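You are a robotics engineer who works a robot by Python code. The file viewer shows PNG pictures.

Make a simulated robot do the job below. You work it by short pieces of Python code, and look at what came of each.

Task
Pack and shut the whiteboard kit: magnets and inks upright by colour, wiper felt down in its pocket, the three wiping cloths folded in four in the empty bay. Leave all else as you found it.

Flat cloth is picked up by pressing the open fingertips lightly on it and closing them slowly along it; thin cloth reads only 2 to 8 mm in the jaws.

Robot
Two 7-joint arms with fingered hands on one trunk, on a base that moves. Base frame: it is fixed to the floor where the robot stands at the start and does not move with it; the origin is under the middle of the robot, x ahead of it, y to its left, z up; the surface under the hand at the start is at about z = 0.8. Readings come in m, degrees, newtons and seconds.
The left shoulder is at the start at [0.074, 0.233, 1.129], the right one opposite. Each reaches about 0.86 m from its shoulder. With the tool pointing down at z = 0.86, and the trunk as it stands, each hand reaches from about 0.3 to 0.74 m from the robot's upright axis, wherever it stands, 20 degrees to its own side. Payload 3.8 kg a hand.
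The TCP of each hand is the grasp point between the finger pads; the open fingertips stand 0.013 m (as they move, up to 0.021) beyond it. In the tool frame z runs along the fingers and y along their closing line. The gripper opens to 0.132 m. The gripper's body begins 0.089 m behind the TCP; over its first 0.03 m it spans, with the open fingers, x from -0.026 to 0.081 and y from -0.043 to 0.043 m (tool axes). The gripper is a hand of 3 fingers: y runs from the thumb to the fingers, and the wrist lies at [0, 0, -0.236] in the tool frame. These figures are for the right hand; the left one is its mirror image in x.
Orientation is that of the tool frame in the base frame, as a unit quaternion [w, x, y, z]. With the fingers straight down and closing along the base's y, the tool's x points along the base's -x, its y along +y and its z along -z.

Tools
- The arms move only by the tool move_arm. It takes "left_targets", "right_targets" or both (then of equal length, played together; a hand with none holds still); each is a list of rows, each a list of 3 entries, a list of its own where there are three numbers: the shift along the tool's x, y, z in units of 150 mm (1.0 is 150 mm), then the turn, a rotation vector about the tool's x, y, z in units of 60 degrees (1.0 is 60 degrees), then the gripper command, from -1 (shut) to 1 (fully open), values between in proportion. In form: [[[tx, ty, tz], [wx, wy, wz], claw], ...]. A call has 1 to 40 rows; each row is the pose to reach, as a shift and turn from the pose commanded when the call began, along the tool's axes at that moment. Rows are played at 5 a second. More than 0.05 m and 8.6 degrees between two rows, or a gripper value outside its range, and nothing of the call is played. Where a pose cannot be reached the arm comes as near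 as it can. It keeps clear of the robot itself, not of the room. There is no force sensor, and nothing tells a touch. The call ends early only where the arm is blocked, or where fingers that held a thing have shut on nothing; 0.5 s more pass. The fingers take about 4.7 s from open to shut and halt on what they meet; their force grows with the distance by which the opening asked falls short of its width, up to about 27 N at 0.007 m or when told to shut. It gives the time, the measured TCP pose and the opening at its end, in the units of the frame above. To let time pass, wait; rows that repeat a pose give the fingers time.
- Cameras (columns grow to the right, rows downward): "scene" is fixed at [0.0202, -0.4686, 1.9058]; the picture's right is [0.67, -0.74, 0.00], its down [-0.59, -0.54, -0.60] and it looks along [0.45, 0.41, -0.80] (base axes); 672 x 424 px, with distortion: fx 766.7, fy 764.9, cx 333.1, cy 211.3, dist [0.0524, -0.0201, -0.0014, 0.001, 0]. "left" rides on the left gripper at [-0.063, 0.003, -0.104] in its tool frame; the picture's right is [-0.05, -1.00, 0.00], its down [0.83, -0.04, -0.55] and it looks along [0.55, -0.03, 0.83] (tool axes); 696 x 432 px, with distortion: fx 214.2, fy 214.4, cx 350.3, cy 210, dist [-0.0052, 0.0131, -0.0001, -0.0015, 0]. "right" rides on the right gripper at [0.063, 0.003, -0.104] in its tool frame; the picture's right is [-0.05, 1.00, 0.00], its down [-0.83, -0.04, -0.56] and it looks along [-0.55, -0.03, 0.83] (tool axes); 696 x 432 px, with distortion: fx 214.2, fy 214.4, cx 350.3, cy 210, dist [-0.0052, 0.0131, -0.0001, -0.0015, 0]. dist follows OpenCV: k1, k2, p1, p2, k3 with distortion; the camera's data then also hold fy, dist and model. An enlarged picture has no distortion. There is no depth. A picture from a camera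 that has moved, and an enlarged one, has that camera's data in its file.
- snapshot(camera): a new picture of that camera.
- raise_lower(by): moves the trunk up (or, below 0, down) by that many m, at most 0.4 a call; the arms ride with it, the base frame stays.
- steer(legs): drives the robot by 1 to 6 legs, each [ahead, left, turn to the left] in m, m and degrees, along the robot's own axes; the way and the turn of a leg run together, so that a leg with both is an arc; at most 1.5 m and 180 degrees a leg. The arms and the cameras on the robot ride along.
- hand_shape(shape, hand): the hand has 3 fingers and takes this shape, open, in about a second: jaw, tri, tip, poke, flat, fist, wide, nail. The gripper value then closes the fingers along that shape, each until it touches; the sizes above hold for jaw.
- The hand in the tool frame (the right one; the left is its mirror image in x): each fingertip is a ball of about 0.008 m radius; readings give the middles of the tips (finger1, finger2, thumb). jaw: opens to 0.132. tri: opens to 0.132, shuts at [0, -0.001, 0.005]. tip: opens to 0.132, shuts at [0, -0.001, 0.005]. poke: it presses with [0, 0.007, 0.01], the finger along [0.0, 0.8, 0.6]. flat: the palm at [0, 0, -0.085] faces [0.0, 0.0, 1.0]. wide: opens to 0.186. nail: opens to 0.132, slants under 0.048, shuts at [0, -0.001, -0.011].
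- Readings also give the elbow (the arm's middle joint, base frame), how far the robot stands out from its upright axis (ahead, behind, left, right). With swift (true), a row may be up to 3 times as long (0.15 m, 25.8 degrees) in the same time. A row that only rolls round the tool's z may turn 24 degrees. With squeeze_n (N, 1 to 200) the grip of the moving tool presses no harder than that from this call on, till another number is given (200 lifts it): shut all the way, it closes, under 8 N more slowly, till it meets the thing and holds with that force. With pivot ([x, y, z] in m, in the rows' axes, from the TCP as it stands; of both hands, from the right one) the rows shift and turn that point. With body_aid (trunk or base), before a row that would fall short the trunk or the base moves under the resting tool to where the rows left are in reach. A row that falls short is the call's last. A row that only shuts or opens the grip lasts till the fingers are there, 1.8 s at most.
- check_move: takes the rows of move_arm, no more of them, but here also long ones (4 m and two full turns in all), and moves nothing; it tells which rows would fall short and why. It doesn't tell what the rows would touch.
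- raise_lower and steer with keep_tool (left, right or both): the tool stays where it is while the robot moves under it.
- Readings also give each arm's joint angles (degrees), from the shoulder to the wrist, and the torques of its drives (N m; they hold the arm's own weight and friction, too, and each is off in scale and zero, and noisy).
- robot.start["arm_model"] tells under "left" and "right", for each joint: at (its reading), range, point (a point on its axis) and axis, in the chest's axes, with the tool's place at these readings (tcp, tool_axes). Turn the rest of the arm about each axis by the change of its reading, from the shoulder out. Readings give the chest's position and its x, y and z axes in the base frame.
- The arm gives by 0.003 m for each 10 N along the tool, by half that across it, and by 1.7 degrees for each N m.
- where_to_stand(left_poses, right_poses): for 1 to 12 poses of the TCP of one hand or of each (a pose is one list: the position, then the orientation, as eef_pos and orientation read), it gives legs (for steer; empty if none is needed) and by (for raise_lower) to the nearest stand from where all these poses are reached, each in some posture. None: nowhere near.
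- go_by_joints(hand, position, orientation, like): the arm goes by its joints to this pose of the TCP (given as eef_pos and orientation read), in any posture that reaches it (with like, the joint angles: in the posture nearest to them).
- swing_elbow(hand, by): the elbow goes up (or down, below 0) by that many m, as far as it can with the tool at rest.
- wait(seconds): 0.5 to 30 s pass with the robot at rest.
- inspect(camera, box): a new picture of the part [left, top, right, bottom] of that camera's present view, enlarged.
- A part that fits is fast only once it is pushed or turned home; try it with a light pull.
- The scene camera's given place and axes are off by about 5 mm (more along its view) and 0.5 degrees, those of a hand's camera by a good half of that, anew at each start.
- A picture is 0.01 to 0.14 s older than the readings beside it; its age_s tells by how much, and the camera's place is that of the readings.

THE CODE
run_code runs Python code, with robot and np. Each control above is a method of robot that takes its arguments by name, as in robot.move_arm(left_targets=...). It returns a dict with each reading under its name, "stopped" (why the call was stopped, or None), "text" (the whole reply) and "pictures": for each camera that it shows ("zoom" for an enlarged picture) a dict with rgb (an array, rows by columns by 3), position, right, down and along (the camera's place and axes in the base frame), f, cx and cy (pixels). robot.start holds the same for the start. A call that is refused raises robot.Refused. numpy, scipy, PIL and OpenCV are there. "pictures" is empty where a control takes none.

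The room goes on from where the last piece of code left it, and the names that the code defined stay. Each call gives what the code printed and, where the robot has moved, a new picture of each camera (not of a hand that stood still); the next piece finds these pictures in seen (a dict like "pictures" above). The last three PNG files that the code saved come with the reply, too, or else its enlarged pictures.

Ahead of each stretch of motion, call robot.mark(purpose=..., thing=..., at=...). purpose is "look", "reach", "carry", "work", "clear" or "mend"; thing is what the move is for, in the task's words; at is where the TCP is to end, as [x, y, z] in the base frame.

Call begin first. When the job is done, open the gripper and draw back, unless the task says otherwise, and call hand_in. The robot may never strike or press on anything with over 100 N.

Request:
begin()

```text
The code runs in /workdir/runs/start0.
time: 0.0
left_eef_pos: [0.5033, 0.1296, 1.074]
left_orientation: [-0.003, 0.004, 1.0, 0.003]
left_width: 0.1319
left_shape: jaw
left_fingertips: [[-0.0112, 0.0741, 0.0048], [0.0124, 0.0739, 0.0053], [0.0003, -0.0745, 0.004]]
left_joint angles: [125.1, 58.8, -73.3, 90.6, -70.0, 101.8, -28.2]
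left_joint torques: [14.69, 3.02, 5.95, -1.58, -0.09, -0.04, 0.04]
left_elbow: [0.3451, 0.3719, 1.2419]
right_eef_pos: [0.3228, -0.1887, 1.14]
right_orientation: [0.003, 0.003, 1.0, -0.002]
right_width: 0.1319
right_shape: jaw
right_fingertips: [[0.0118, 0.0738, 0.0055], [-0.0118, 0.0732, 0.0049], [0.0006, -0.075, 0.0048]]
right_joint angles: [-5.1, 137.5, 67.3, 113.7, -41.0, 94.2, 152.7]
right_joint torques: [7.38, 3.81, 3.78, -3.68, 0.07, -0.03, -0.04]
right_elbow: [0.168, -0.441, 1.3319]
trunk travel left (down, up): [-0.412, 0.07]
robot x, y, heading: [0.0031, -0.0015, -0.1]
stands out: [0.59, 0.28, 0.44, 0.52]
chest position: [0.029, 0.0002, 1.1139]
chest axes: [[0.9264, 0.0, -0.3765], [0.0, 1.0, 0.0], [0.3765, 0.0, 0.9264]]
at 0 s; pictures: scene, right, left
```

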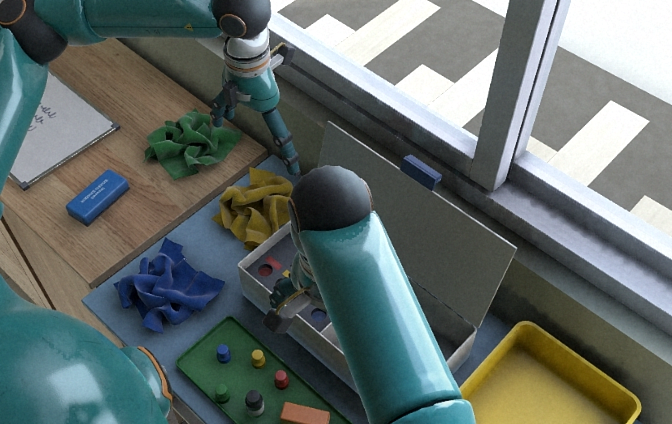

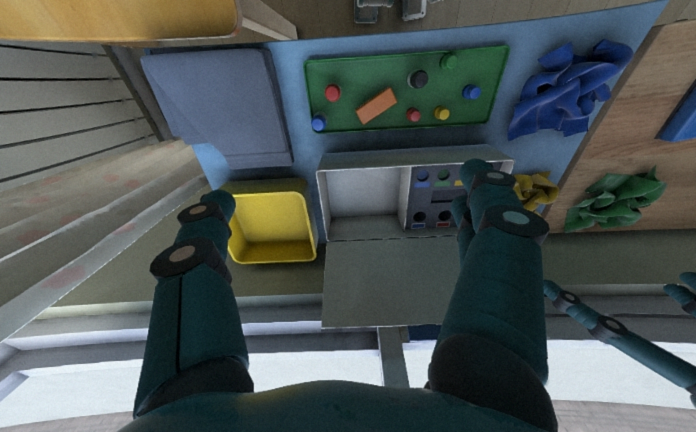

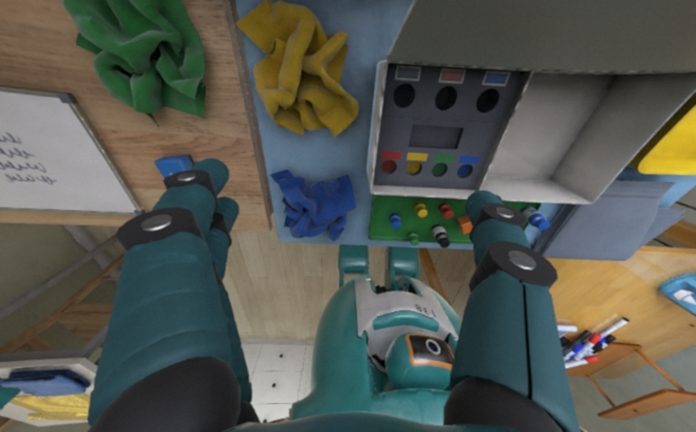

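```python
import os, json
print(os.getcwd(), os.listdir('.'))
for k,v in robot.start.items():
    if k not in('pictures','text'): print(k, v)
for k,p in robot.start['pictures'].items():
    print(k, {a:(b if a!='rgb' else b.shape) for a,b in p.items()})
r=robot.inspect(camera='scene',box=[160,290,380,424])
r=robot.inspect(camera='right',box=[290,30,530,180])
r=robot.inspect(camera='left',box=[350,40,630,260])
print(r['text'])
```

```text
/workdir/runs/start0 ['now.json', '.link', '.new', '.mark', '.shown', 'printed.txt', 'pics']
stopped None
time 0.0
left_eef_pos [0.5033, 0.1296, 1.074]
left_orientation [-0.003, 0.004, 1.0, 0.003]
left_width 0.1319
left_shape jaw
left_fingertips [[-0.0112, 0.0741, 0.0048], [0.0124, 0.0739, 0.0053], [0.0003, -0.0745, 0.004]]
left_joint angles [125.1, 58.8, -73.3, 90.6, -70.0, 101.8, -28.2]
left_joint torques [14.69, 3.02, 5.95, -1.58, -0.09, -0.04, 0.04]
left_elbow [0.3451, 0.3719, 1.2419]
right_eef_pos [0.3228, -0.1887, 1.14]
right_orientation [0.003, 0.003, 1.0, -0.002]
right_width 0.1319
right_shape jaw
right_fingertips [[0.0118, 0.0738, 0.0055], [-0.0118, 0.0732, 0.0049], [0.0006, -0.075, 0.0048]]
right_joint angles [-5.1, 137.5, 67.3, 113.7, -41.0, 94.2, 152.7]
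right_joint torques [7.38, 3.81, 3.78, -3.68, 0.07, -0.03, -0.04]
right_elbow [0.168, -0.441, 1.3319]
trunk travel left (down, up) [-0.412, 0.07]
robot x, y, heading [0.0031, -0.0015, -0.1]
stands out [0.59, 0.28, 0.44, 0.52]
chest position [0.029, 0.0002, 1.1139]
chest axes [[0.9264, 0.0, -0.3765], [0.0, 1.0, 0.0], [0.3765, 0.0, 0.9264]]
arm_model {'left': {'at': [125.1, 58.83, -73.34, 90.6, -69.96, 101.79, -28.22], 'range': [[-66.0, 170.0], [-23.0, 147.0], [-147.0, 147.0], [2.0, 144.0], [-164.0, 164.0], [-115.0, 115.0], [-172.0, 172.0]], 'point': [[0.02, 0.1739, 0.0], [0.0367, 0.2334, 0.0307], [0.0958, 0.2825, 0.0894], [0.2444, 0.3716, 0.2371], [0.2958, 0.3038, 0.289], [0.3666, 0.1284, 0.361], [0.387, 0.1287, 0.3099]], 'axis': [[0.0, -0.9553, -0.2955], [-0.575, -0.2418, 0.7816], [-0.6115, -0.5078, -0.6069], [0.7067, -0.0055, -0.7075], [-0.3495, 0.8668, -0.3558], [0.8201, 0.4666, 0.3312], [-0.3721, -0.0048, 0.9282]], 'slides': [False, False, False, False, False, False, False], 'tcp': [0.4545, 0.1296, 0.1416], 'tool_axes': [[-0.9282, 0.007, -0.372], [0.0047, 1.0, 0.0071], [0.3721, 0.0048, -0.9282]]}, 'right': {'at': [-5.13, 137.5, 67.27, 113.73, -40.98, 94.17, 152.7], 'range': [[-66.0, 170.0], [-23.0, 147.0], [-147.0, 147.0], [2.0, 144.0], [-164.0, 164.0], [-115.0, 115.0], [-172.0, 172.0]], 'point': [[0.02, -0.1739, 0.0], [0.0182, -0.2429, 0.0001], [0.0225, -0.3083, 0.0712], [0.0462, -0.4411, 0.2545], [0.0909, -0.3672, 0.3044], [0.1718, -0.1882, 0.3533], [0.1928, -0.1884, 0.3025]], 'axis': [[0.0, -0.9553, 0.2955], [-0.996, 0.0264, 0.0855], [0.0452, -0.6761, 0.7354], [-0.8888, 0.3089, 0.3386], [0.3994, 0.8844, 0.2414], [-0.8185, 0.4626, -0.3407], [0.3828, -0.003, -0.9238]], 'slides': [False, False, False, False, False, False, False], 'tcp': [0.2622, -0.1889, 0.1349], 'tool_axes':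 [[-0.9238, 0.0044, -0.3829], [0.0052, 1.0, -0.001], [0.3828, -0.003, -0.9238]]}}
scene {'position': array([ 0.0202, -0.4686,  1.9058]), 'right': array([ 0.6737, -0.739 ,  0.    ]), 'down': array([-0.5891, -0.5371, -0.6037]), 'along': array([ 0.4462,  0.4067, -0.7972]), 'f': 766.7, 'cx': 333.1, 'cy': 211.3, 'fy': 764.9, 'dist': array([ 0.0524, -0.0201, -0.0014,  0.001 ,  0.    ]), 'model': 'radial', 'age_s': 0.097, 'rgb': (424, 672, 3)}
right {'position': array([ 0.2594, -0.1867,  1.244 ]), 'right': array([ 0.0559,  0.9984, -0.0021]), 'down': array([ 0.8263, -0.045 ,  0.5615]), 'along': array([ 0.5605, -0.0331, -0.8275]), 'f': 214.2, 'cx': 350.3, 'cy': 210.0, 'fy': 214.4, 'dist': array([-0.0052,  0.0131, -0.0001, -0.0015,  0.    ]), 'model': 'radial', 'age_s': 0.029, 'rgb': (432, 696, 3)}
left {'position': array([0.5661, 0.1322, 1.1773]), 'right': array([ 0.0452, -0.999 , -0.0054]), 'down': array([-0.8286, -0.0405,  0.5584]), 'along': array([-0.558 , -0.0208, -0.8296]), 'f': 214.2, 'cx': 350.3, 'cy': 210.0, 'fy': 214.4, 'dist': array([-0.0052,  0.0131, -0.0001, -0.0015,  0.    ]), 'model': 'radial', 'age_s': 0.033, 'rgb': (432, 696, 3)}
1.98 times; it has an f, cx and cy of its own
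at 0 s; pictures: 002_zoom.png, 003_zoom.png, 004_zoom.png
```

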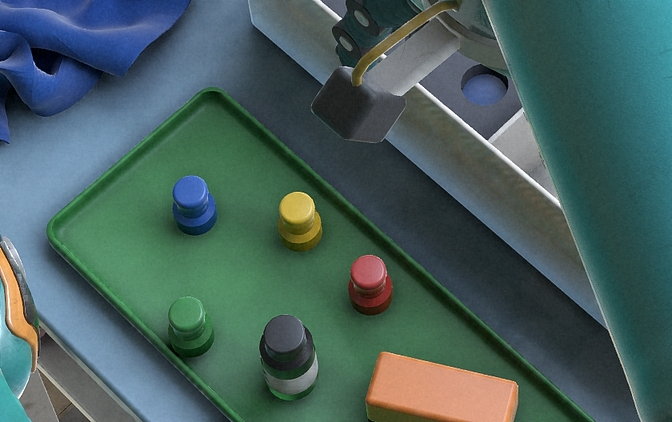

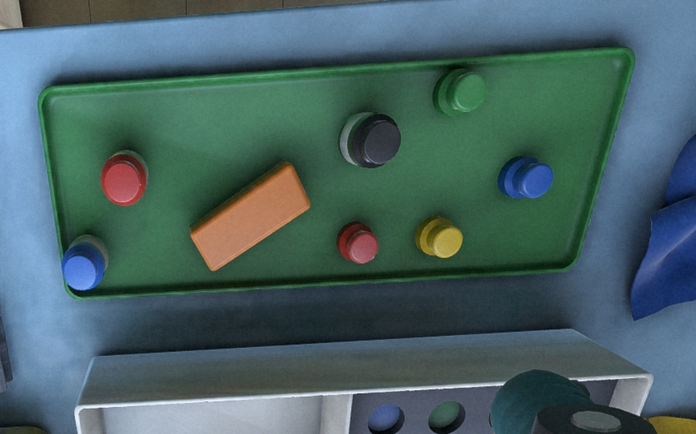

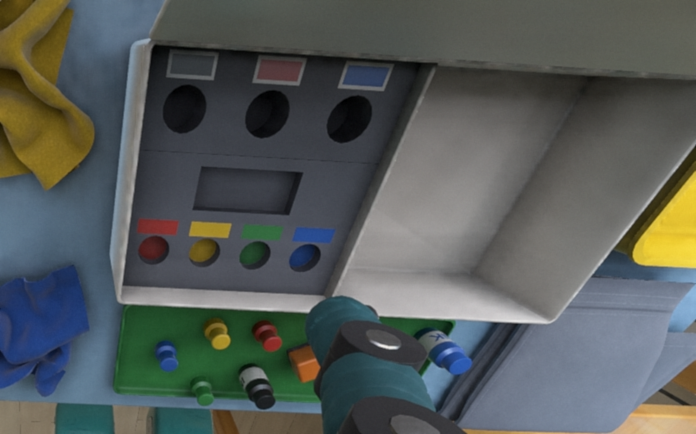

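```python
from PIL import Image
import cv2
def save(p,name,scale=1):
    im=Image.fromarray(p['rgb'] if isinstance(p,dict) else p)
    if scale!=1: im=im.resize((int(im.width*scale),int(im.height*scale)),Image.LANCZOS)
    im.save(name)
S0=robot.start['pictures']
save(S0['scene'],'a.png',2);save(S0['right'],'b.png',2);save(S0['left'],'c.png',2)
```

```text
at 0 s; pictures: a.png, b.png, c.png
```

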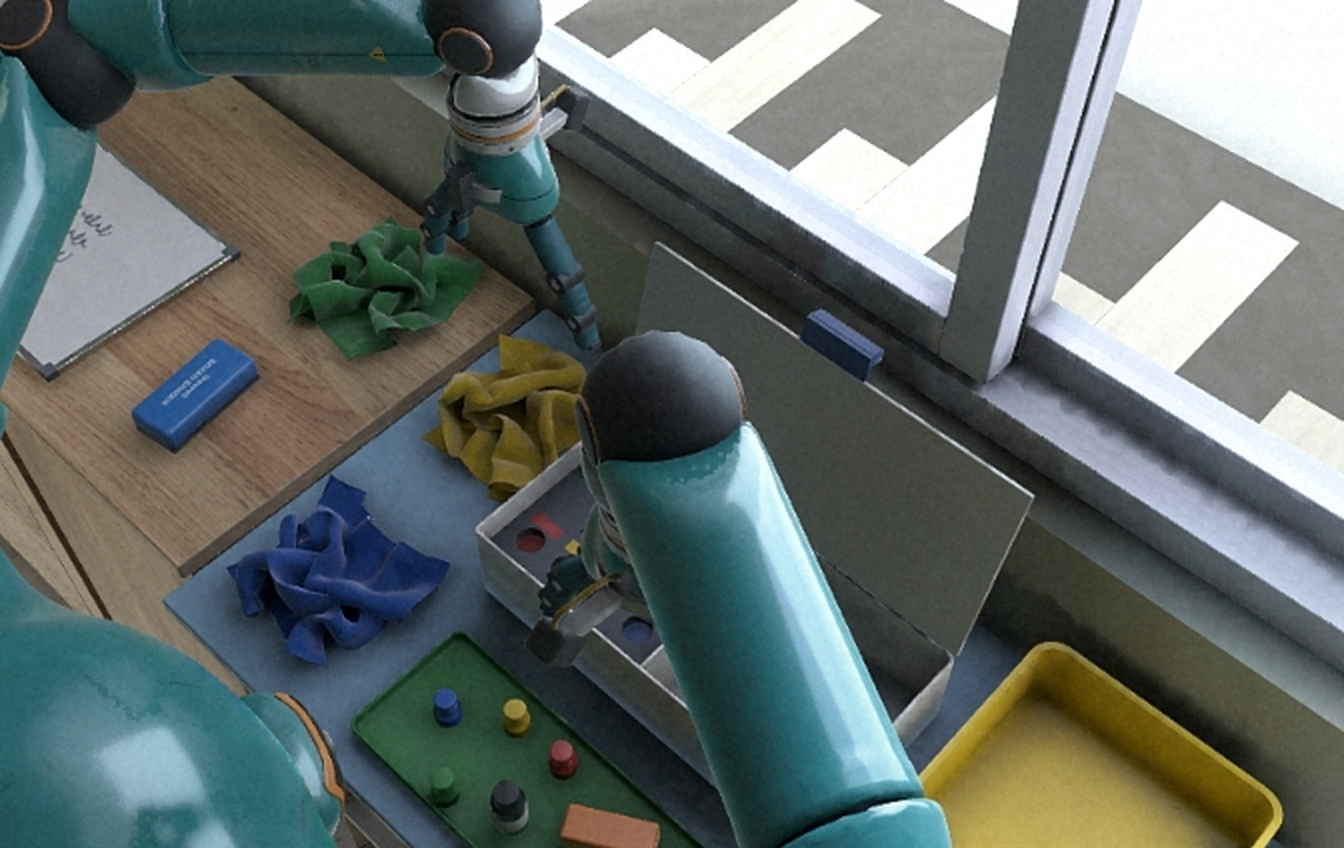

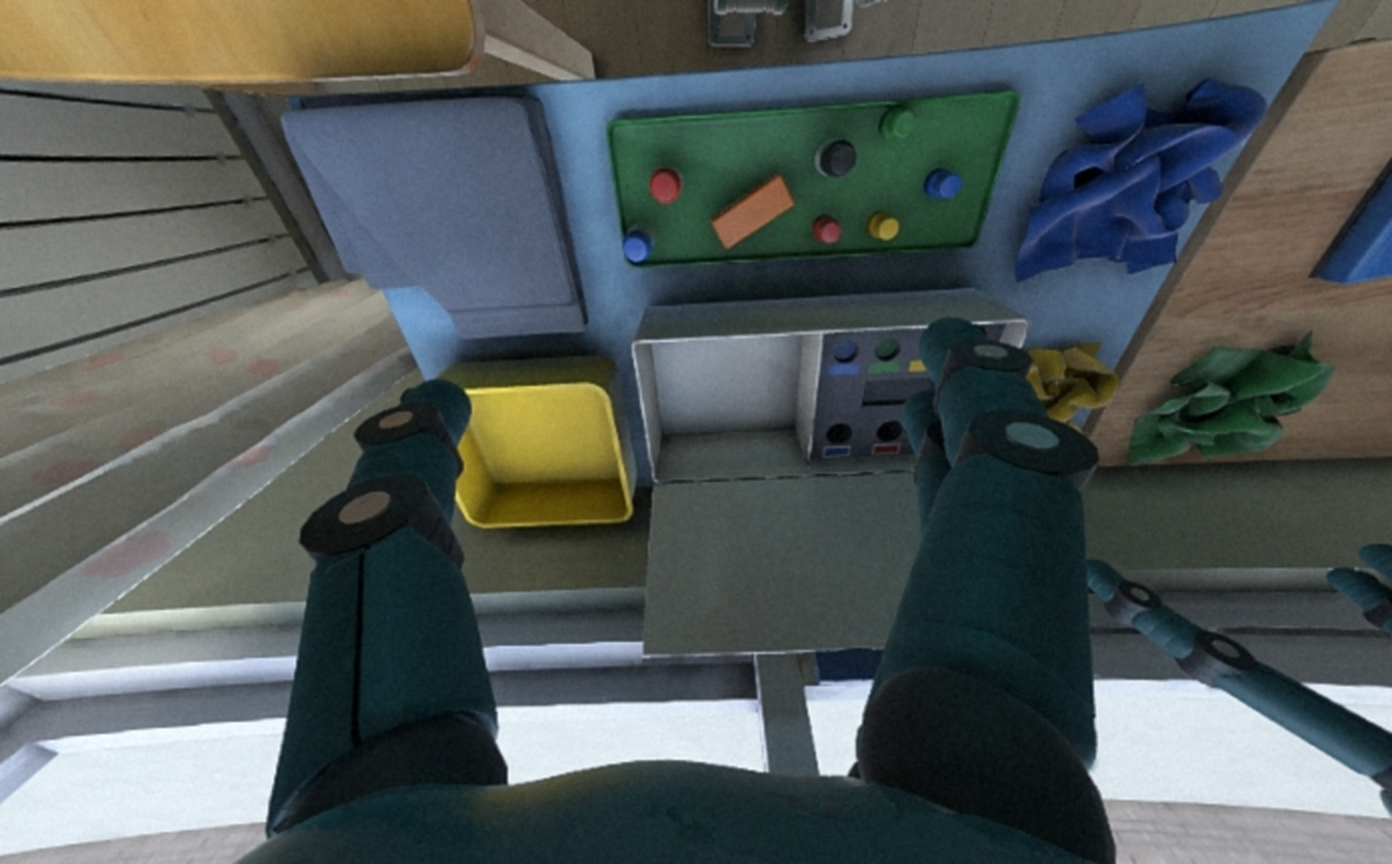

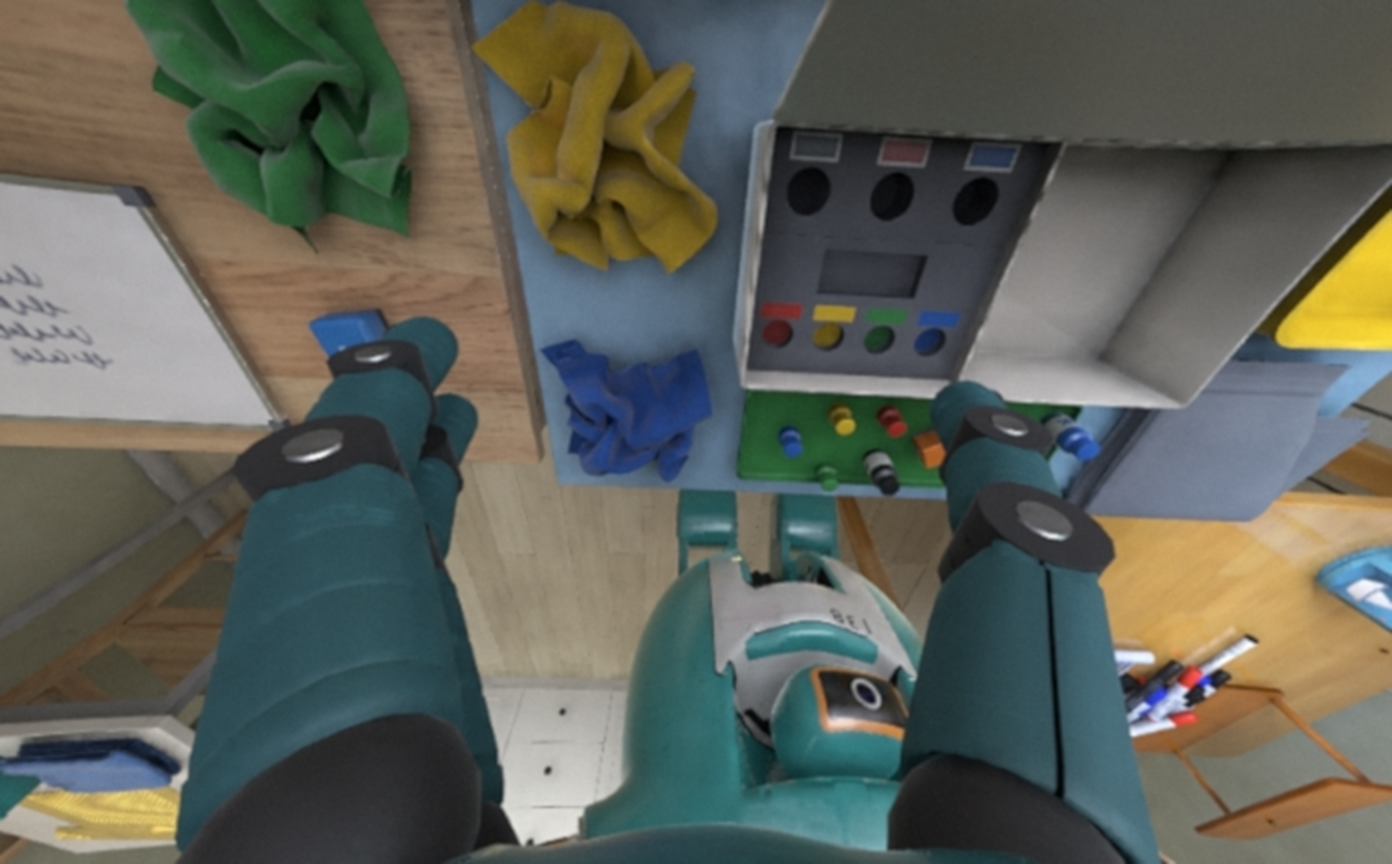

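```python
from scipy.spatial.transform import Rotation as R
from scipy.optimize import least_squares
def ray(p,u,v):
    K=np.array([[p['f'],0,p['cx']],[0,p.get('fy',p['f']),p['cy']],[0,0,1.]])
    d=p.get('dist',None)
    if d is None: d=np.zeros(5)
    x,y=cv2.undistortPoints(np.array([[[u,v]]],float),K,np.array(d,float))[0,0]
    r=x*np.array(p['right'])+y*np.array(p['down'])+np.array(p['along'])
    return np.array(p['position'],float), r/np.linalg.norm(r)
def onz(p,u,v,z):
    o,d=ray(p,u,v); return o+d*(z-o[2])/d[2]
def proj(p,X):
    X=np.atleast_2d(np.array(X,float))-np.array(p['position'])
    c=np.stack([X@p['right'],X@p['down'],X@p['along']],1)
    K=np.array([[p['f'],0,p['cx']],[0,p.get('fy',p['f']),p['cy']],[0,0,1.]])
    d=p.get('dist',None)
    if d is None: d=np.zeros(5)
    return cv2.projectPoints(c,np.zeros(3),np.zeros(3),K,np.array(d,float))[0][:,0]
def tri(*obs):
    A=np.zeros((3,3));b=np.zeros(3);rs=[]
    for p,u,v in obs:
        o,d=ray(p,u,v);M=np.eye(3)-np.outer(d,d);A+=M;b+=M@o;rs.append((o,M))
    X=np.linalg.solve(A,b)
    return np.round(X,4),[round(float(np.linalg.norm(M@(X-o))),4) for o,M in rs]
np.set_printoptions(precision=4,suppress=True,linewidth=160)
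def zoom(cam,box,name=None):
    p=robot.inspect(camera=cam,box=[int(b) for b in box])['pictures']['zoom']
    if name: save(p,name)
    return p
Z={}
Z['w_s']=zoom('scene',[255,360,365,424],'a.png')
Z['w_r']=zoom('right',[335,70,425,135],'b.png')
Z['w_l']=zoom('left',[420,190,560,260],'c.png')
for k in Z: print(k,{a:(b if a!='rgb' else b.shape) for a,b in Z[k].items()})
```

```text
w_s {'position': array([ 0.0202, -0.4686,  1.9058]), 'right': array([ 0.6737, -0.739 ,  0.    ]), 'down': array([-0.5891, -0.5371, -0.6037]), 'along': array([ 0.4462,  0.4067, -0.7972]), 'f': 4691.4, 'cx': 477.3, 'cy': -885.1, 'age_s': 0.097, 'rgb': (422, 672, 3)}
w_r {'position': array([ 0.2594, -0.1867,  1.244 ]), 'right': array([ 0.0559,  0.9984, -0.0021]), 'down': array([ 0.8263, -0.045 ,  0.5615]), 'along': array([ 0.5605, -0.0331, -0.8275]), 'f': 1432.8, 'cx': 148.3, 'cy': 935.4, 'age_s': 0.029, 'rgb': (434, 696, 3)}
w_l {'position': array([0.5661, 0.1322, 1.1773]), 'right': array([ 0.0452, -0.999 , -0.0054]), 'down': array([-0.8286, -0.0405,  0.5584]), 'along': array([-0.558 , -0.0208, -0.8296]), 'f': 1069.8, 'cx': -348.7, 'cy': 141.9, 'age_s': 0.033, 'rgb': (434, 696, 3)}
at 0 s; pictures: a.png, b.png, c.png
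```

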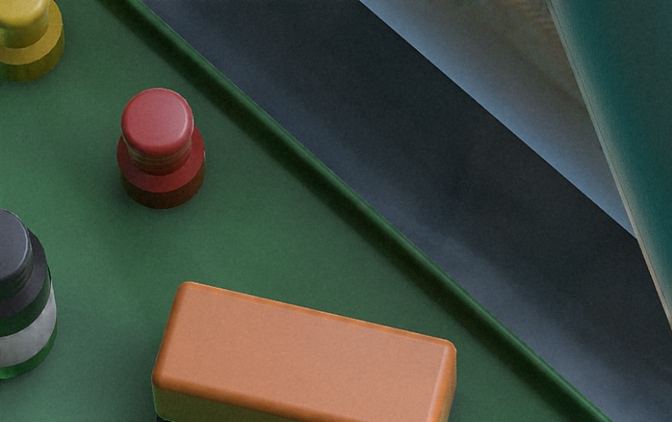

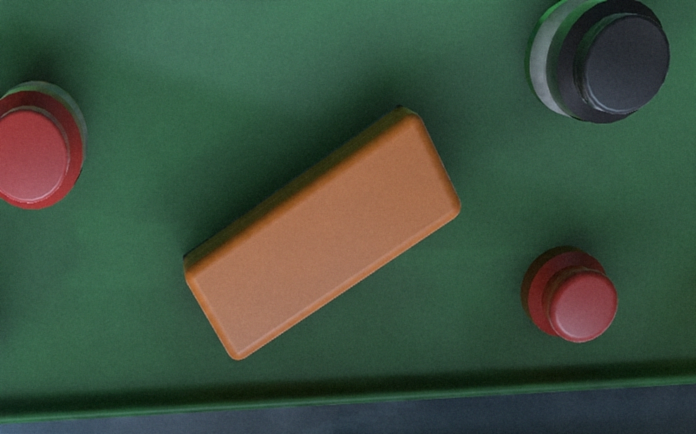

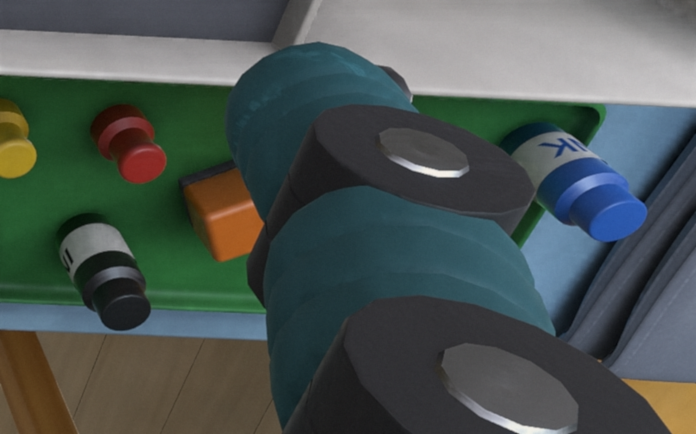

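```python
Z['lat_s']=zoom('scene',[370,135,480,205],'a.png')
Z['er_s']=zoom('scene',[45,160,155,230],'b.png')
Z['fr_r']=zoom('right',[300,130,530,270],'c.png')
```

```text
at 0 s; pictures: a.png, b.png, c.png
```

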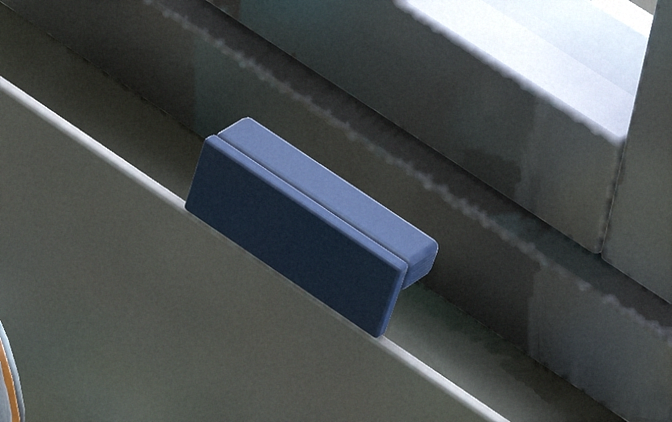

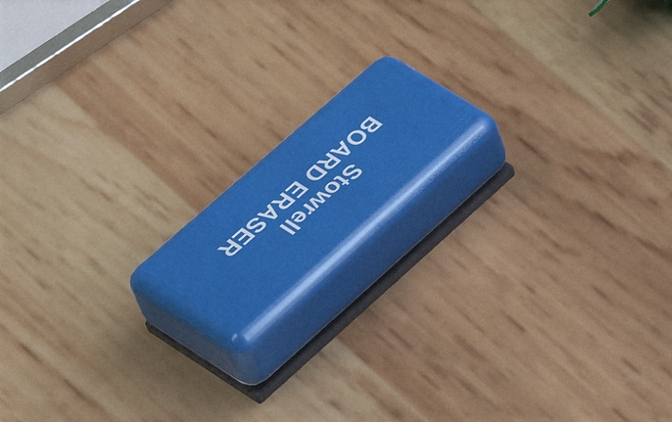

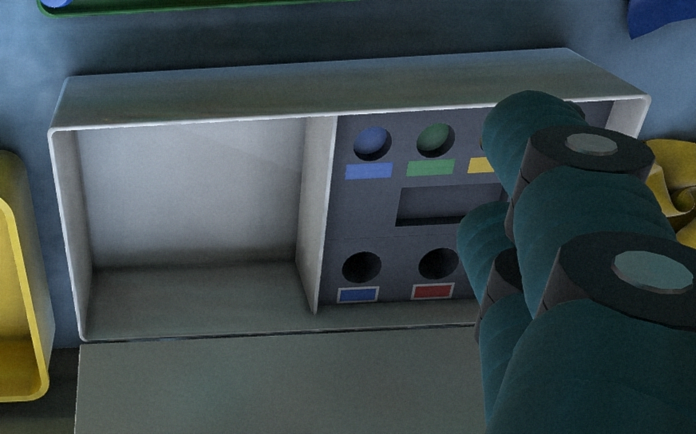

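```python
s,rr,ll=S0['scene'],S0['right'],S0['left']
def h(p,u,v): return (p,u/2-0.25,v/2-0.25)
pts={
'mag_blue':[h(s,446,700),h(rr,947,184),h(ll,793,448)],
'mag_yel':[h(s,515,709),h(rr,887,227),h(ll,843,425)],
'mag_red':[h(s,562,751),h(rr,829,231),h(ll,895,427)],
'mag_green':[h(s,442,778),h(rr,902,123),h(ll,828,483)],
'ink_black':[h(s,507,791),h(rr,842,158),h(ll,888,486)],
'ink_blue':[h(rr,637,250),h(ll,1088,450)],
'box_FL_top':[h(s,477,529),h(rr,1027,322),h(ll,743,387)],
'box_FR_top':[h(rr,634,343),h(ll,1186,405)],
'box_BR_top':[h(s,953,656),h(rr,652,482)],
'lid_R_top':[h(s,1033,494),h(rr,644,655)],
'hole_blue':[h(s,637,629),h(rr,845,350),h(ll,930,342)],
'hole_red':[h(s,531,540),h(ll,777,333)],
'hole_green':[h(rr,887,349),h(ll,879,339)],
'ihole_blue':[h(rr,838,433),h(ll,976,201)],
'ihole_red':[h(rr,888,431),h(ll,892,196)],
'table_FL':[h(s,165,601),h(rr,1337,1),h(ll,559,483)],
'wood_FR':[h(s,182,567),h(rr,1306,54),h(ll,540,458)],
'tray_FL':[h(s,352,724),h(rr,1017,92),h(ll,739,479)],
'tray_BL':[h(s,459,633),h(rr,975,244)],
}
for k,o in pts.items(): print(k,tri(*o))
```

```text
mag_blue (array([0.3074, 0.0246, 0.8295]), [0.0014, 0.0052, 0.0054])
mag_yel (array([ 0.338 , -0.0202,  0.8295]), [0.0012, 0.0054, 0.0057])
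mag_red (array([ 0.3379, -0.072 ,  0.8298]), [0.001, 0.0056, 0.0055])
mag_green (array([ 0.2618, -0.0215,  0.8293]), [0.0018, 0.0063, 0.0057])
ink_black (array([ 0.2813, -0.0733,  0.8529]), [0.0016, 0.0058, 0.0057])
ink_blue (array([ 0.338 , -0.2438,  0.8577]), [0.0047, 0.0047])
box_FL_top (array([0.4097, 0.0904, 0.8899]), [0.001, 0.0047, 0.0056])
box_FR_top (array([ 0.4085, -0.2527,  0.8919]), [0.004, 0.004])
box_BR_top (array([ 0.5636, -0.2569,  0.9053]), [0.0008, 0.0008])
lid_R_top (array([ 0.6164, -0.2556,  1.0582]), [0.0015, 0.0015])
hole_blue (array([ 0.4402, -0.0552,  0.8629]), [0.0006, 0.0041, 0.0038])
hole_red (array([0.4411, 0.0669, 0.8624]), [0.0028, 0.0028])
hole_green (array([ 0.4411, -0.0147,  0.8626]), [0.0042, 0.0042])
ihole_blue (array([ 0.5389, -0.051 ,  0.863 ]), [0.0035, 0.0035])
ihole_red (array([0.5398, 0.0043, 0.862 ]), [0.0039, 0.0039])
table_FL (array([0.2212, 0.2799, 0.7994]), [0.0021, 0.0049, 0.0067])
wood_FR (array([0.2497, 0.3001, 0.7885]), [0.0046, 0.0088, 0.0076])
tray_FL (array([0.2485, 0.072 , 0.8118]), [0.0019, 0.0059, 0.0066])
tray_BL (array([0.3695, 0.0827, 0.7864]), [0.0005, 0.0005])
at 0 s; pictures: none, as the robot has not moved
```

```python
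def ortho(p,z,xr=(0.15,0.75),yr=(-0.6,0.75),res=0.001,grid=0.05,name=None,img=None):
    xs=np.arange(xr[1],xr[0],-res); ys=np.arange(yr[1],yr[0],-res)
    Y,X=np.meshgrid(ys,xs)
    P=np.stack([X.ravel(),Y.ravel(),np.full(X.size,z)],1)-np.array(p['position'])
    c=np.stack([P@p['right'],P@p['down'],P@p['along']],1)
    x=c[:,0]/c[:,2];y=c[:,1]/c[:,2]
    d=p.get('dist',None)
    if d is not None:
        r2=x*x+y*y;k=1+d[0]*r2+d[1]*r2*r2+d[4]*r2**3
        x,y=x*k+2*d[2]*x*y+d[3]*(r2+2*x*x), y*k+d[2]*(r2+2*y*y)+2*d[3]*x*y
    u=p['f']*x+p['cx'];v=p.get('fy',p['f'])*y+p['cy']
    u[c[:,2]<=0.01]=-100
    im=cv2.remap(p['rgb'] if img is None else img,u.reshape(X.shape).astype(np.float32),v.reshape(X.shape).astype(np.float32),cv2.INTER_CUBIC)
    im=np.ascontiguousarray(im)
    if grid:
        ov=im.copy()
        for gx in np.arange(np.ceil(xr[0]/grid-1e-6)*grid,xr[1],grid):
            r_=int(round((xr[1]-gx)/res)); cv2.line(ov,(0,r_),(im.shape[1],r_),(255,255,255),1)
        for gy in np.arange(np.ceil(yr[0]/grid-1e-6)*grid,yr[1],grid):
            c_=int(round((yr[1]-gy)/res)); cv2.line(ov,(c_,0),(c_,im.shape[0]),(255,255,255),1)
        im=cv2.addWeighted(ov,0.3,im,0.7,0)
        for gx in np.arange(np.ceil(xr[0]/grid-1e-6)*grid,xr[1],grid):
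            r_=int(round((xr[1]-gx)/res)); cv2.putText(im,'%.2f'%gx,(2,r_-2),0,0.4,(255,255,0),1)
        for gy in np.arange(np.ceil(yr[0]/grid-1e-6)*grid,yr[1],grid):
            c_=int(round((yr[1]-gy)/res)); cv2.putText(im,'%.2f'%gy,(c_+2,12),0,0.4,(255,255,0),1)
    if name: save(im,name)
    return im
_=ortho(s,0.80,name='a.png');_=ortho(rr,0.80,name='b.png');_=ortho(ll,0.80,name='c.png')
```

```text
at 0 s; pictures: a.png, b.png, c.png
```

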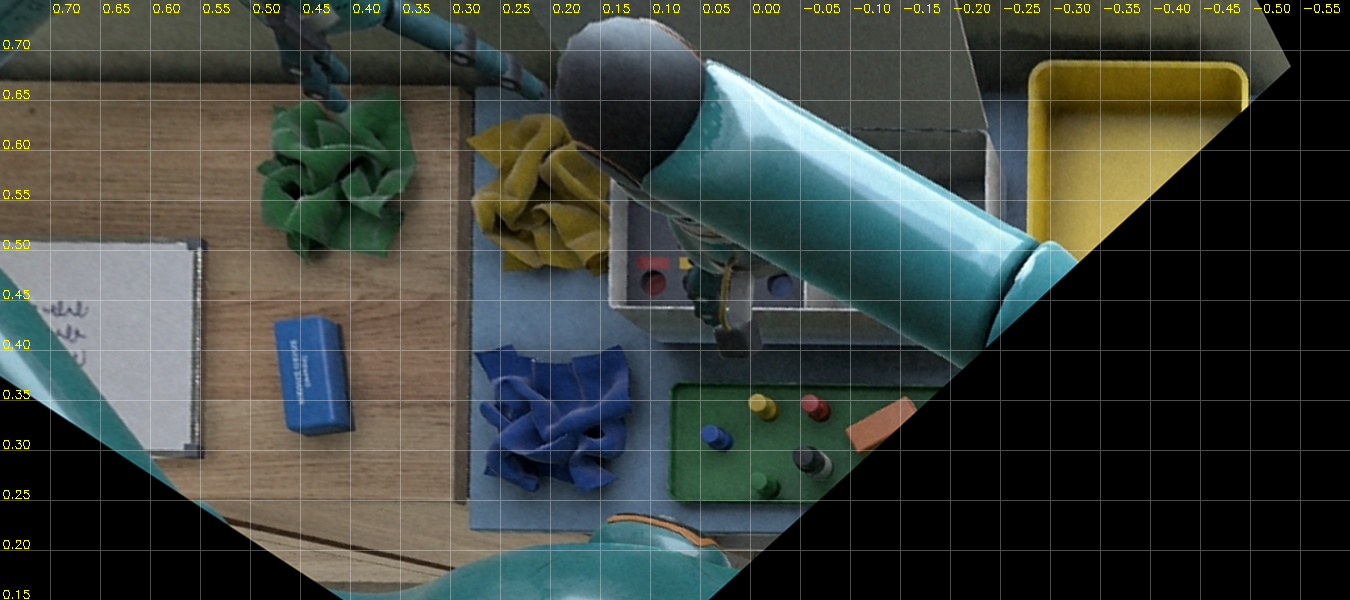

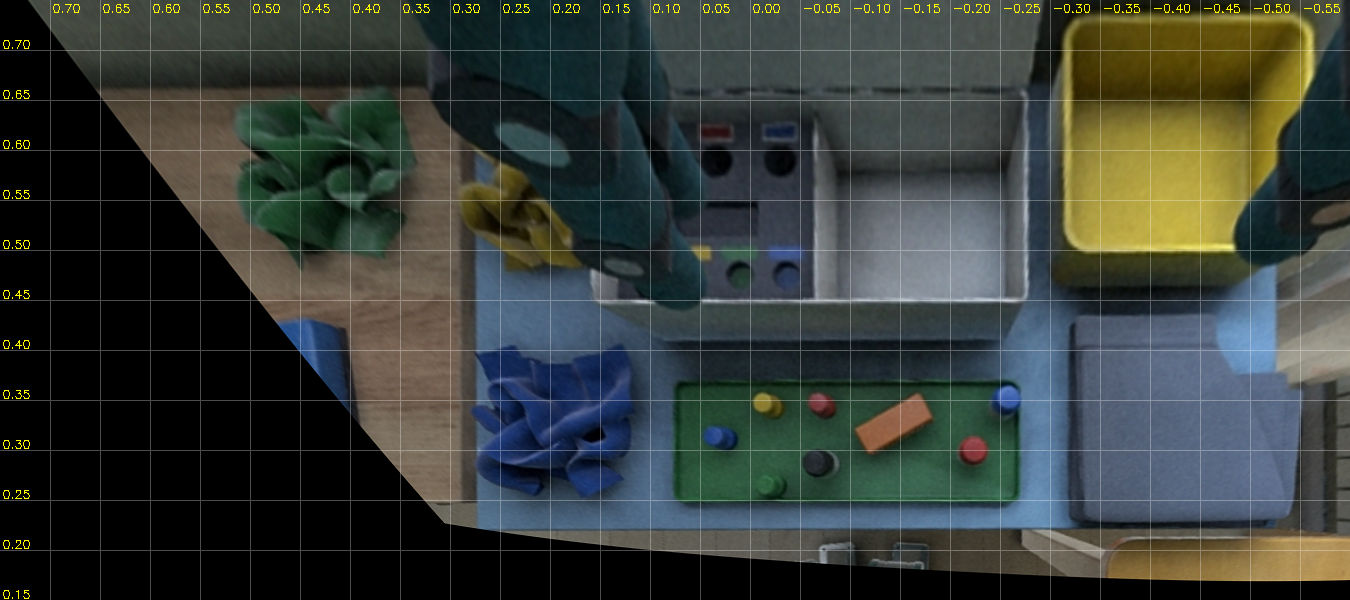

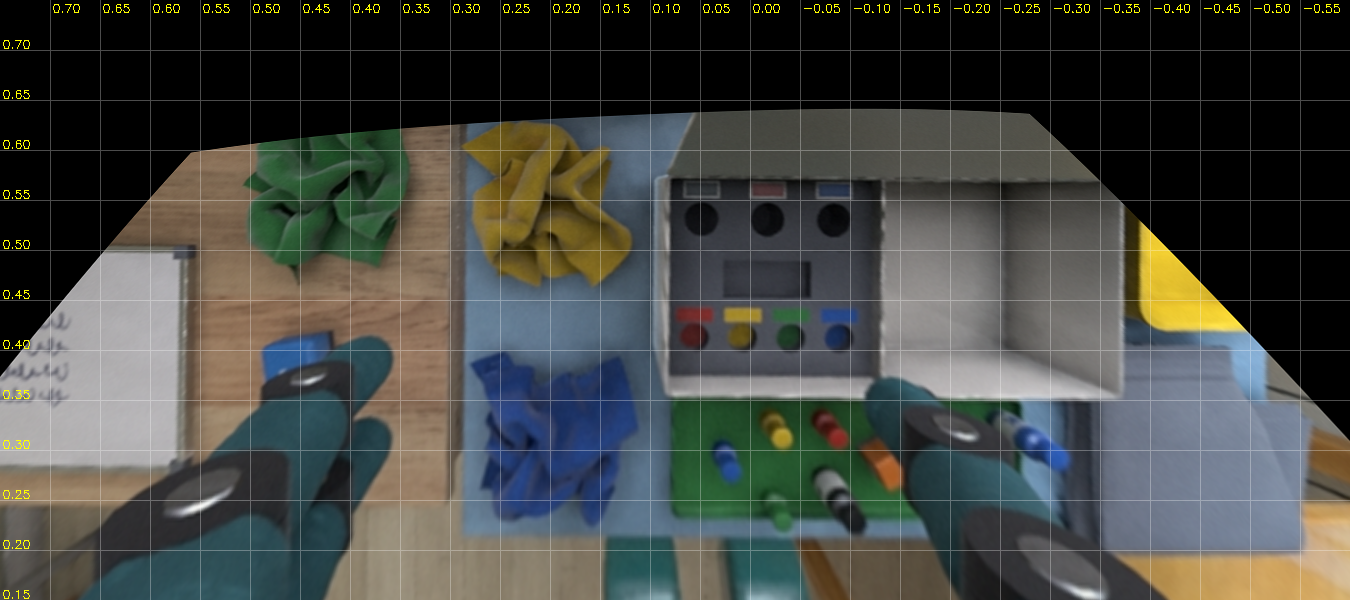

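```python
from scipy.spatial.transform import Slerp
ST=dict(robot.start)
def q2R(q): return R.from_quat([q[1],q[2],q[3],q[0]])
def R2q(r): 
    q=r.as_quat(); return [float(q[3]),float(q[0]),float(q[1]),float(q[2])]
RD=R.from_matrix(np.diag([-1.,1,-1]))
def down(yaw=0,tilt=None):
    r=R.from_euler('z',yaw,degrees=True)*RD
    if tilt is not None: r=R.from_rotvec(np.radians(tilt))*r
    return r
def pose(hand): return np.array(ST[hand+'_eef_pos'],float), q2R(ST[hand+'_orientation'])
def g(w): return float(np.clip(w/0.132*2-1,-1,1))
GR={'left':1.0,'right':1.0}
def torows(hand,seq,base=None):
    p0,r0=pose(hand) if base is None else base
    return [[(r0.inv().apply(np.array(p)-p0)/0.15).tolist(),((r0.inv()*r).as_rotvec(degrees=True)/60).tolist(),float(c)] for p,r,c in seq]
def chk(hand,targets):
    r=robot.check_move(**{hand+'_targets':torows(hand,[(p,q,0) for p,q in targets])})
    return r['text']
for nm,P in dict(green=[0.262,-0.02,0.829],blue=[0.307,0.025,0.829],inkk=[0.281,-0.073,0.85],inkr=[0.29,-0.22,0.85],hred=[0.441,0.067,0.88],hk=[0.54,0.06,0.89],hb=[0.54,-0.05,0.95]).items():
    print(nm,chk('right',[(np.array(P)+[0,0,0.08],down()),(P,down())]))
```

```text
green right hand would fall short: row 1, 2 (row 1: joint 2, 7 at its end (1 is at the shoulder); short by 0.159 m and 0.0 degrees; another posture of the arm reaches the last pose; with body_aid the robot looks for a place from which the rows are in reach)
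right fingertips at the last pose, as now bent (base frame): [[0.25, 0.054, 0.824], [0.274, 0.054, 0.824], [0.262, -0.095, 0.825]]
blue right hand would fall short: row 1, 2 (row 1: joint 2, 7 at its end (1 is at the shoulder); short by 0.203 m and 0.0 degrees; another posture of the arm reaches the last pose; with body_aid the robot looks for a place from which the rows are in reach)
right fingertips at the last pose, as now bent (base frame): [[0.295, 0.099, 0.824], [0.319, 0.099, 0.825], [0.307, -0.05, 0.825]]
inkk right hand would fall short: row 1, 2 (row 1: joint 2, 7 at its end (1 is at the shoulder); short by 0.092 m and 0.0 degrees; another posture of the arm reaches the last pose; with body_aid the robot looks for a place from which the rows are in reach)
right fingertips at the last pose, as now bent (base frame): [[0.269, 0.001, 0.845], [0.293, 0.001, 0.845], [0.281, -0.148, 0.846]]
inkr every row is in reach
right fingertips at the last pose, as now bent (base frame): [[0.278, -0.146, 0.845], [0.302, -0.146, 0.845], [0.29, -0.295, 0.846]]
hred right hand would fall short: row 1, 2 (row 1: joint 2 at its end (1 is at the shoulder); short by 0.252 m and 1.0 degrees; another posture of the arm reaches the last pose; with body_aid the robot looks for a place from which the rows are in reach)
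right fingertips at the last pose, as now bent (base frame): [[0.429, 0.141, 0.876], [0.453, 0.141, 0.876], [0.441, -0.008, 0.876]]
hk right hand would fall short: row 1, 2 (row 1: joint 2 at its end (1 is at the shoulder); short by 0.291 m and 0.0 degrees; the last pose is in reach with the trunk moved by 0.05 m; with body_aid the robot looks for a place from which the rows are in reach)
right fingertips at the last pose, as now bent (base frame): [[0.528, 0.134, 0.886], [0.552, 0.134, 0.886], [0.54, -0.015, 0.887]]
hb right hand would fall short: row 1, 2 (row 1: joint 2 at its end (1 is at the shoulder); short by 0.191 m and 0.0 degrees; another posture of the arm reaches the last pose; with body_aid the robot looks for a place from which the rows are in reach)
right fingertips at the last pose, as now bent (base frame): [[0.528, 0.024, 0.946], [0.552, 0.024, 0.946], [0.54, -0.125, 0.946]]
at 0 s; pictures: scene
```

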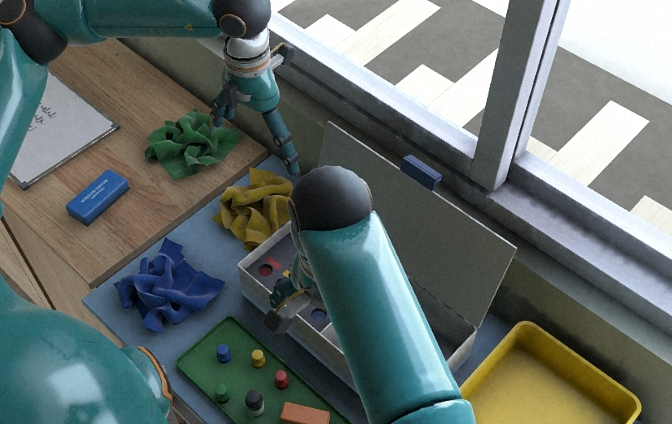

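```python
AM=robot.start['arm_model']
def chest(st=None):
    st=ST if st is None else st
    return np.array(st['chest position']), np.array(st['chest axes']).T
def fk_c(hand,q):
    m=AM[hand];Rm=np.eye(3);t=np.zeros(3);pts=[]
    for i in range(7):
        a=np.array(m['axis'][i]);a=a/np.linalg.norm(a);p=np.array(m['point'][i])
        pts.append(Rm@p+t)
        Ri=R.from_rotvec(a*np.radians(q[i]-m['at'][i])).as_matrix()
        t=Rm@(p-Ri@p)+t;Rm=Rm@Ri
    return Rm@np.array(m['tcp'])+t, Rm@np.array(m['tool_axes']).T, np.array(pts)
def fk(hand,q,ch=None):
    cp,cR=chest() if ch is None else ch
    p,Rm,pts=fk_c(hand,q)
    return cp+cR@p, cR@Rm, pts@cR.T+cp
for hd in('left','right'):
    p,Rm,pts=fk(hd,ST[hd+'_joint angles']);print(p,'\n',Rm,'\n',pts)
def ik(hand,P,Rt,q0,ch=None,w=0.002):
    rg=np.array(AM[hand]['range']);Rt=Rt.as_matrix();q0=np.clip(np.array(q0,float),rg[:,0]+.5,rg[:,1]-.5)
    def f(q):
        p,Rm,_=fk(hand,q,ch)
        return np.r_[(p-P)*100,R.from_matrix(Rm@Rt.T).as_rotvec()*20,(q-q0)*w]
    r=least_squares(f,q0,bounds=(rg[:,0],rg[:,1]))
    return r.x,np.linalg.norm(r.fun[:3])/100,np.degrees(np.linalg.norm(r.fun[3:6])/20)
for yaw in (0,45,90,135,180,-90,-45):
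  print('yaw',yaw)
  for nm,P in dict(green=[0.262,-0.02,0.829],inkr=[0.29,-0.22,0.85],hred=[0.441,0.067,0.88],hk=[0.54,0.06,0.93]).items():
    best=None
    for j7 in(-150,0,150):
        q,e,a=ik('right',np.array(P),down(yaw),[100,45,73,90,-70,90,j7])
        q2,e2,a2=ik('right',np.array(P),down(yaw),[100,45,-73,90,70,90,j7])
        for c in((q,e,a),(q2,e2,a2)):
            if best is None or c[1]+c[2]*0.01<best[1]+best[2]*0.01: best=c
    print('  ',nm,np.round(best[0]),round(best[1],3),round(best[2],1),fk('right',best[0])[2][3])
```

```text
[0.5034 0.1296 1.0741] 
 [[-0.9999  0.0073 -0.004 ]
 [ 0.0072  1.      0.0048]
 [ 0.0041  0.0049 -1.    ]] 
 [[0.0475 0.1741 1.1064]
 [0.0746 0.2336 1.1285]
 [0.1514 0.2827 1.1606]
 [0.3448 0.3717 1.2415]
 [0.4119 0.3038 1.2703]
 [0.5044 0.1284 1.3104]
 [0.5041 0.1287 1.2554]]
[ 0.3228 -0.1887  1.1405] 
 [[-1.      0.0043  0.0079]
 [ 0.0043  1.     -0.003 ]
 [-0.008  -0.0029 -0.9999]] 
 [[ 0.0475 -0.1737  1.1064]
 [ 0.0459 -0.2427  1.1071]
 [ 0.0766 -0.3081  1.1714]
 [ 0.1675 -0.4409  1.3323]
 [ 0.2277 -0.367   1.3618]
 [ 0.321  -0.188   1.3769]
 [ 0.3214 -0.1882  1.3219]]
yaw 0
   green [ 163.   14. -133.  134.  104.  -15.   29.] 0.0 0.0 [ 0.2769 -0.1051  1.3518]
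   inkr [-21. 147.  32. 144. -83.  41. 172.] 0.0 0.0 [ 0.2328 -0.412   1.3086]
   hred [  89.   15.  -47.   91. -115.  115.  172.] 0.0 0.0 [ 0.3743 -0.2012  1.0019]
   hk [ 149.   14. -139.   66.  -19.   60.  132.] 0.0 0.0 [ 0.3322 -0.1168  1.2888]
yaw 45
   green [  77.   27.  -59.  135. -110.  115.  159.] 0.0 0.0 [ 0.3471 -0.2819  0.9487]
   inkr [ 50.  60. -23. 144. -98. 115. 125.] 0.009 3.1 [ 0.2283 -0.4821  0.9667]
   hred [  89.   15.  -47.   91. -115.  115.  127.] 0.0 0.0 [ 0.3743 -0.2012  1.0019]
   hk [ 144.   19. -126.   66.  -35.   64.   96.] 0.0 0.0 [ 0.3507 -0.145   1.2741]
yaw 90
   green [  77.   27.  -59.  135. -110.  115.  114.] 0.0 0.0 [ 0.3471 -0.2819  0.9487]
   inkr [ 50.  60. -23. 144. -98. 115.  80.] 0.009 3.1 [ 0.2283 -0.482   0.9667]
   hred [  91.   17.  -49.   91. -113.  113.   83.] 0.0 0.0 [ 0.3778 -0.2053  1.0101]
   hk [ 139.   22. -117.   66.  -46.   68.   56.] 0.0 0.0 [ 0.3633 -0.1632  1.258 ]
yaw 135
   green [ 165.   12. -134.  134.  108.  -12. -109.] 0.0 0.0 [ 0.2665 -0.0945  1.355 ]
   inkr [ 50.  60. -23. 144. -98. 115.  35.] 0.009 3.1 [ 0.2284 -0.482   0.9667]
   hred [ 162.    5. -147.   91.    1.   40.   -7.] 0.0 0.0 [ 0.2728 -0.0642  1.326 ]
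   hk [ 151.   12. -143.   66.  -13.   60.   -6.] 0.0 0.0 [ 0.3252 -0.106   1.2919]
yaw 180
   green [  77.   27.  -59.  135. -110.  115.   24.] 0.0 0.0 [ 0.3471 -0.2819  0.9486]
   inkr [  50.   60.  -23.  144.   82. -115.  170.] 0.009 3.1 [ 0.2283 -0.4821  0.9668]
   hred [  89.   15.  -47.   91. -115.  115.   -8.] 0.0 0.0 [ 0.3743 -0.2012  1.0019]
   hk [ 145.   17. -130.   66.  -30.   63.  -42.] 0.0 0.0 [ 0.3451 -0.1366  1.2796]
yaw -90
   green [  78.   27.  -60.  135. -109.  114.  -66.] 0.0 0.0 [ 0.3507 -0.2837  0.9553]
   inkr [  50.   60.  -23.  144.  -98.  115. -100.] 0.009 3.1 [ 0.2282 -0.4821  0.9667]
   hred [ 134.   27. -107.   92.  -65.   62.  -99.] 0.0 0.0 [ 0.3743 -0.1948  1.2449]
   hk [ 152.   10. -147.   66.   -8.   59. -144.] 0.0 0.0 [ 0.3189 -0.0962  1.2937]
yaw -45
   green [ 168.    9. -136.  134.  122.   -7.   58.] 0.0 0.0 [ 0.2497 -0.0778  1.3586]
   inkr [  50.   60.  -23.  144.   82. -115.   35.] 0.009 3.1 [ 0.2282 -0.4822  0.9668]
   hred [  89.   15.  -47.   91. -115.  115. -143.] 0.0 0.0 [ 0.3743 -0.2012  1.0019]
   hk [ 142.   20. -123.   66.  -39.   66. -172.] 0.0 0.0 [ 0.3561 -0.1529  1.268 ]
at 0 s; pictures: none, as the robot has not moved
```

```python
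_=ortho(ll,0.0,xr=(-1.2,0.6),yr=(-1.3,1.6),res=0.0025,grid=0.2,name='a.png')
_=ortho(ll,0.75,xr=(-0.8,0.6),yr=(-1.1,1.3),res=0.002,grid=0.2,name='b.png')
Z['l_left']=zoom('left',[0,200,300,432],'c.png')
```

```text
at 0 s; pictures: a.png, b.png, c.png
```

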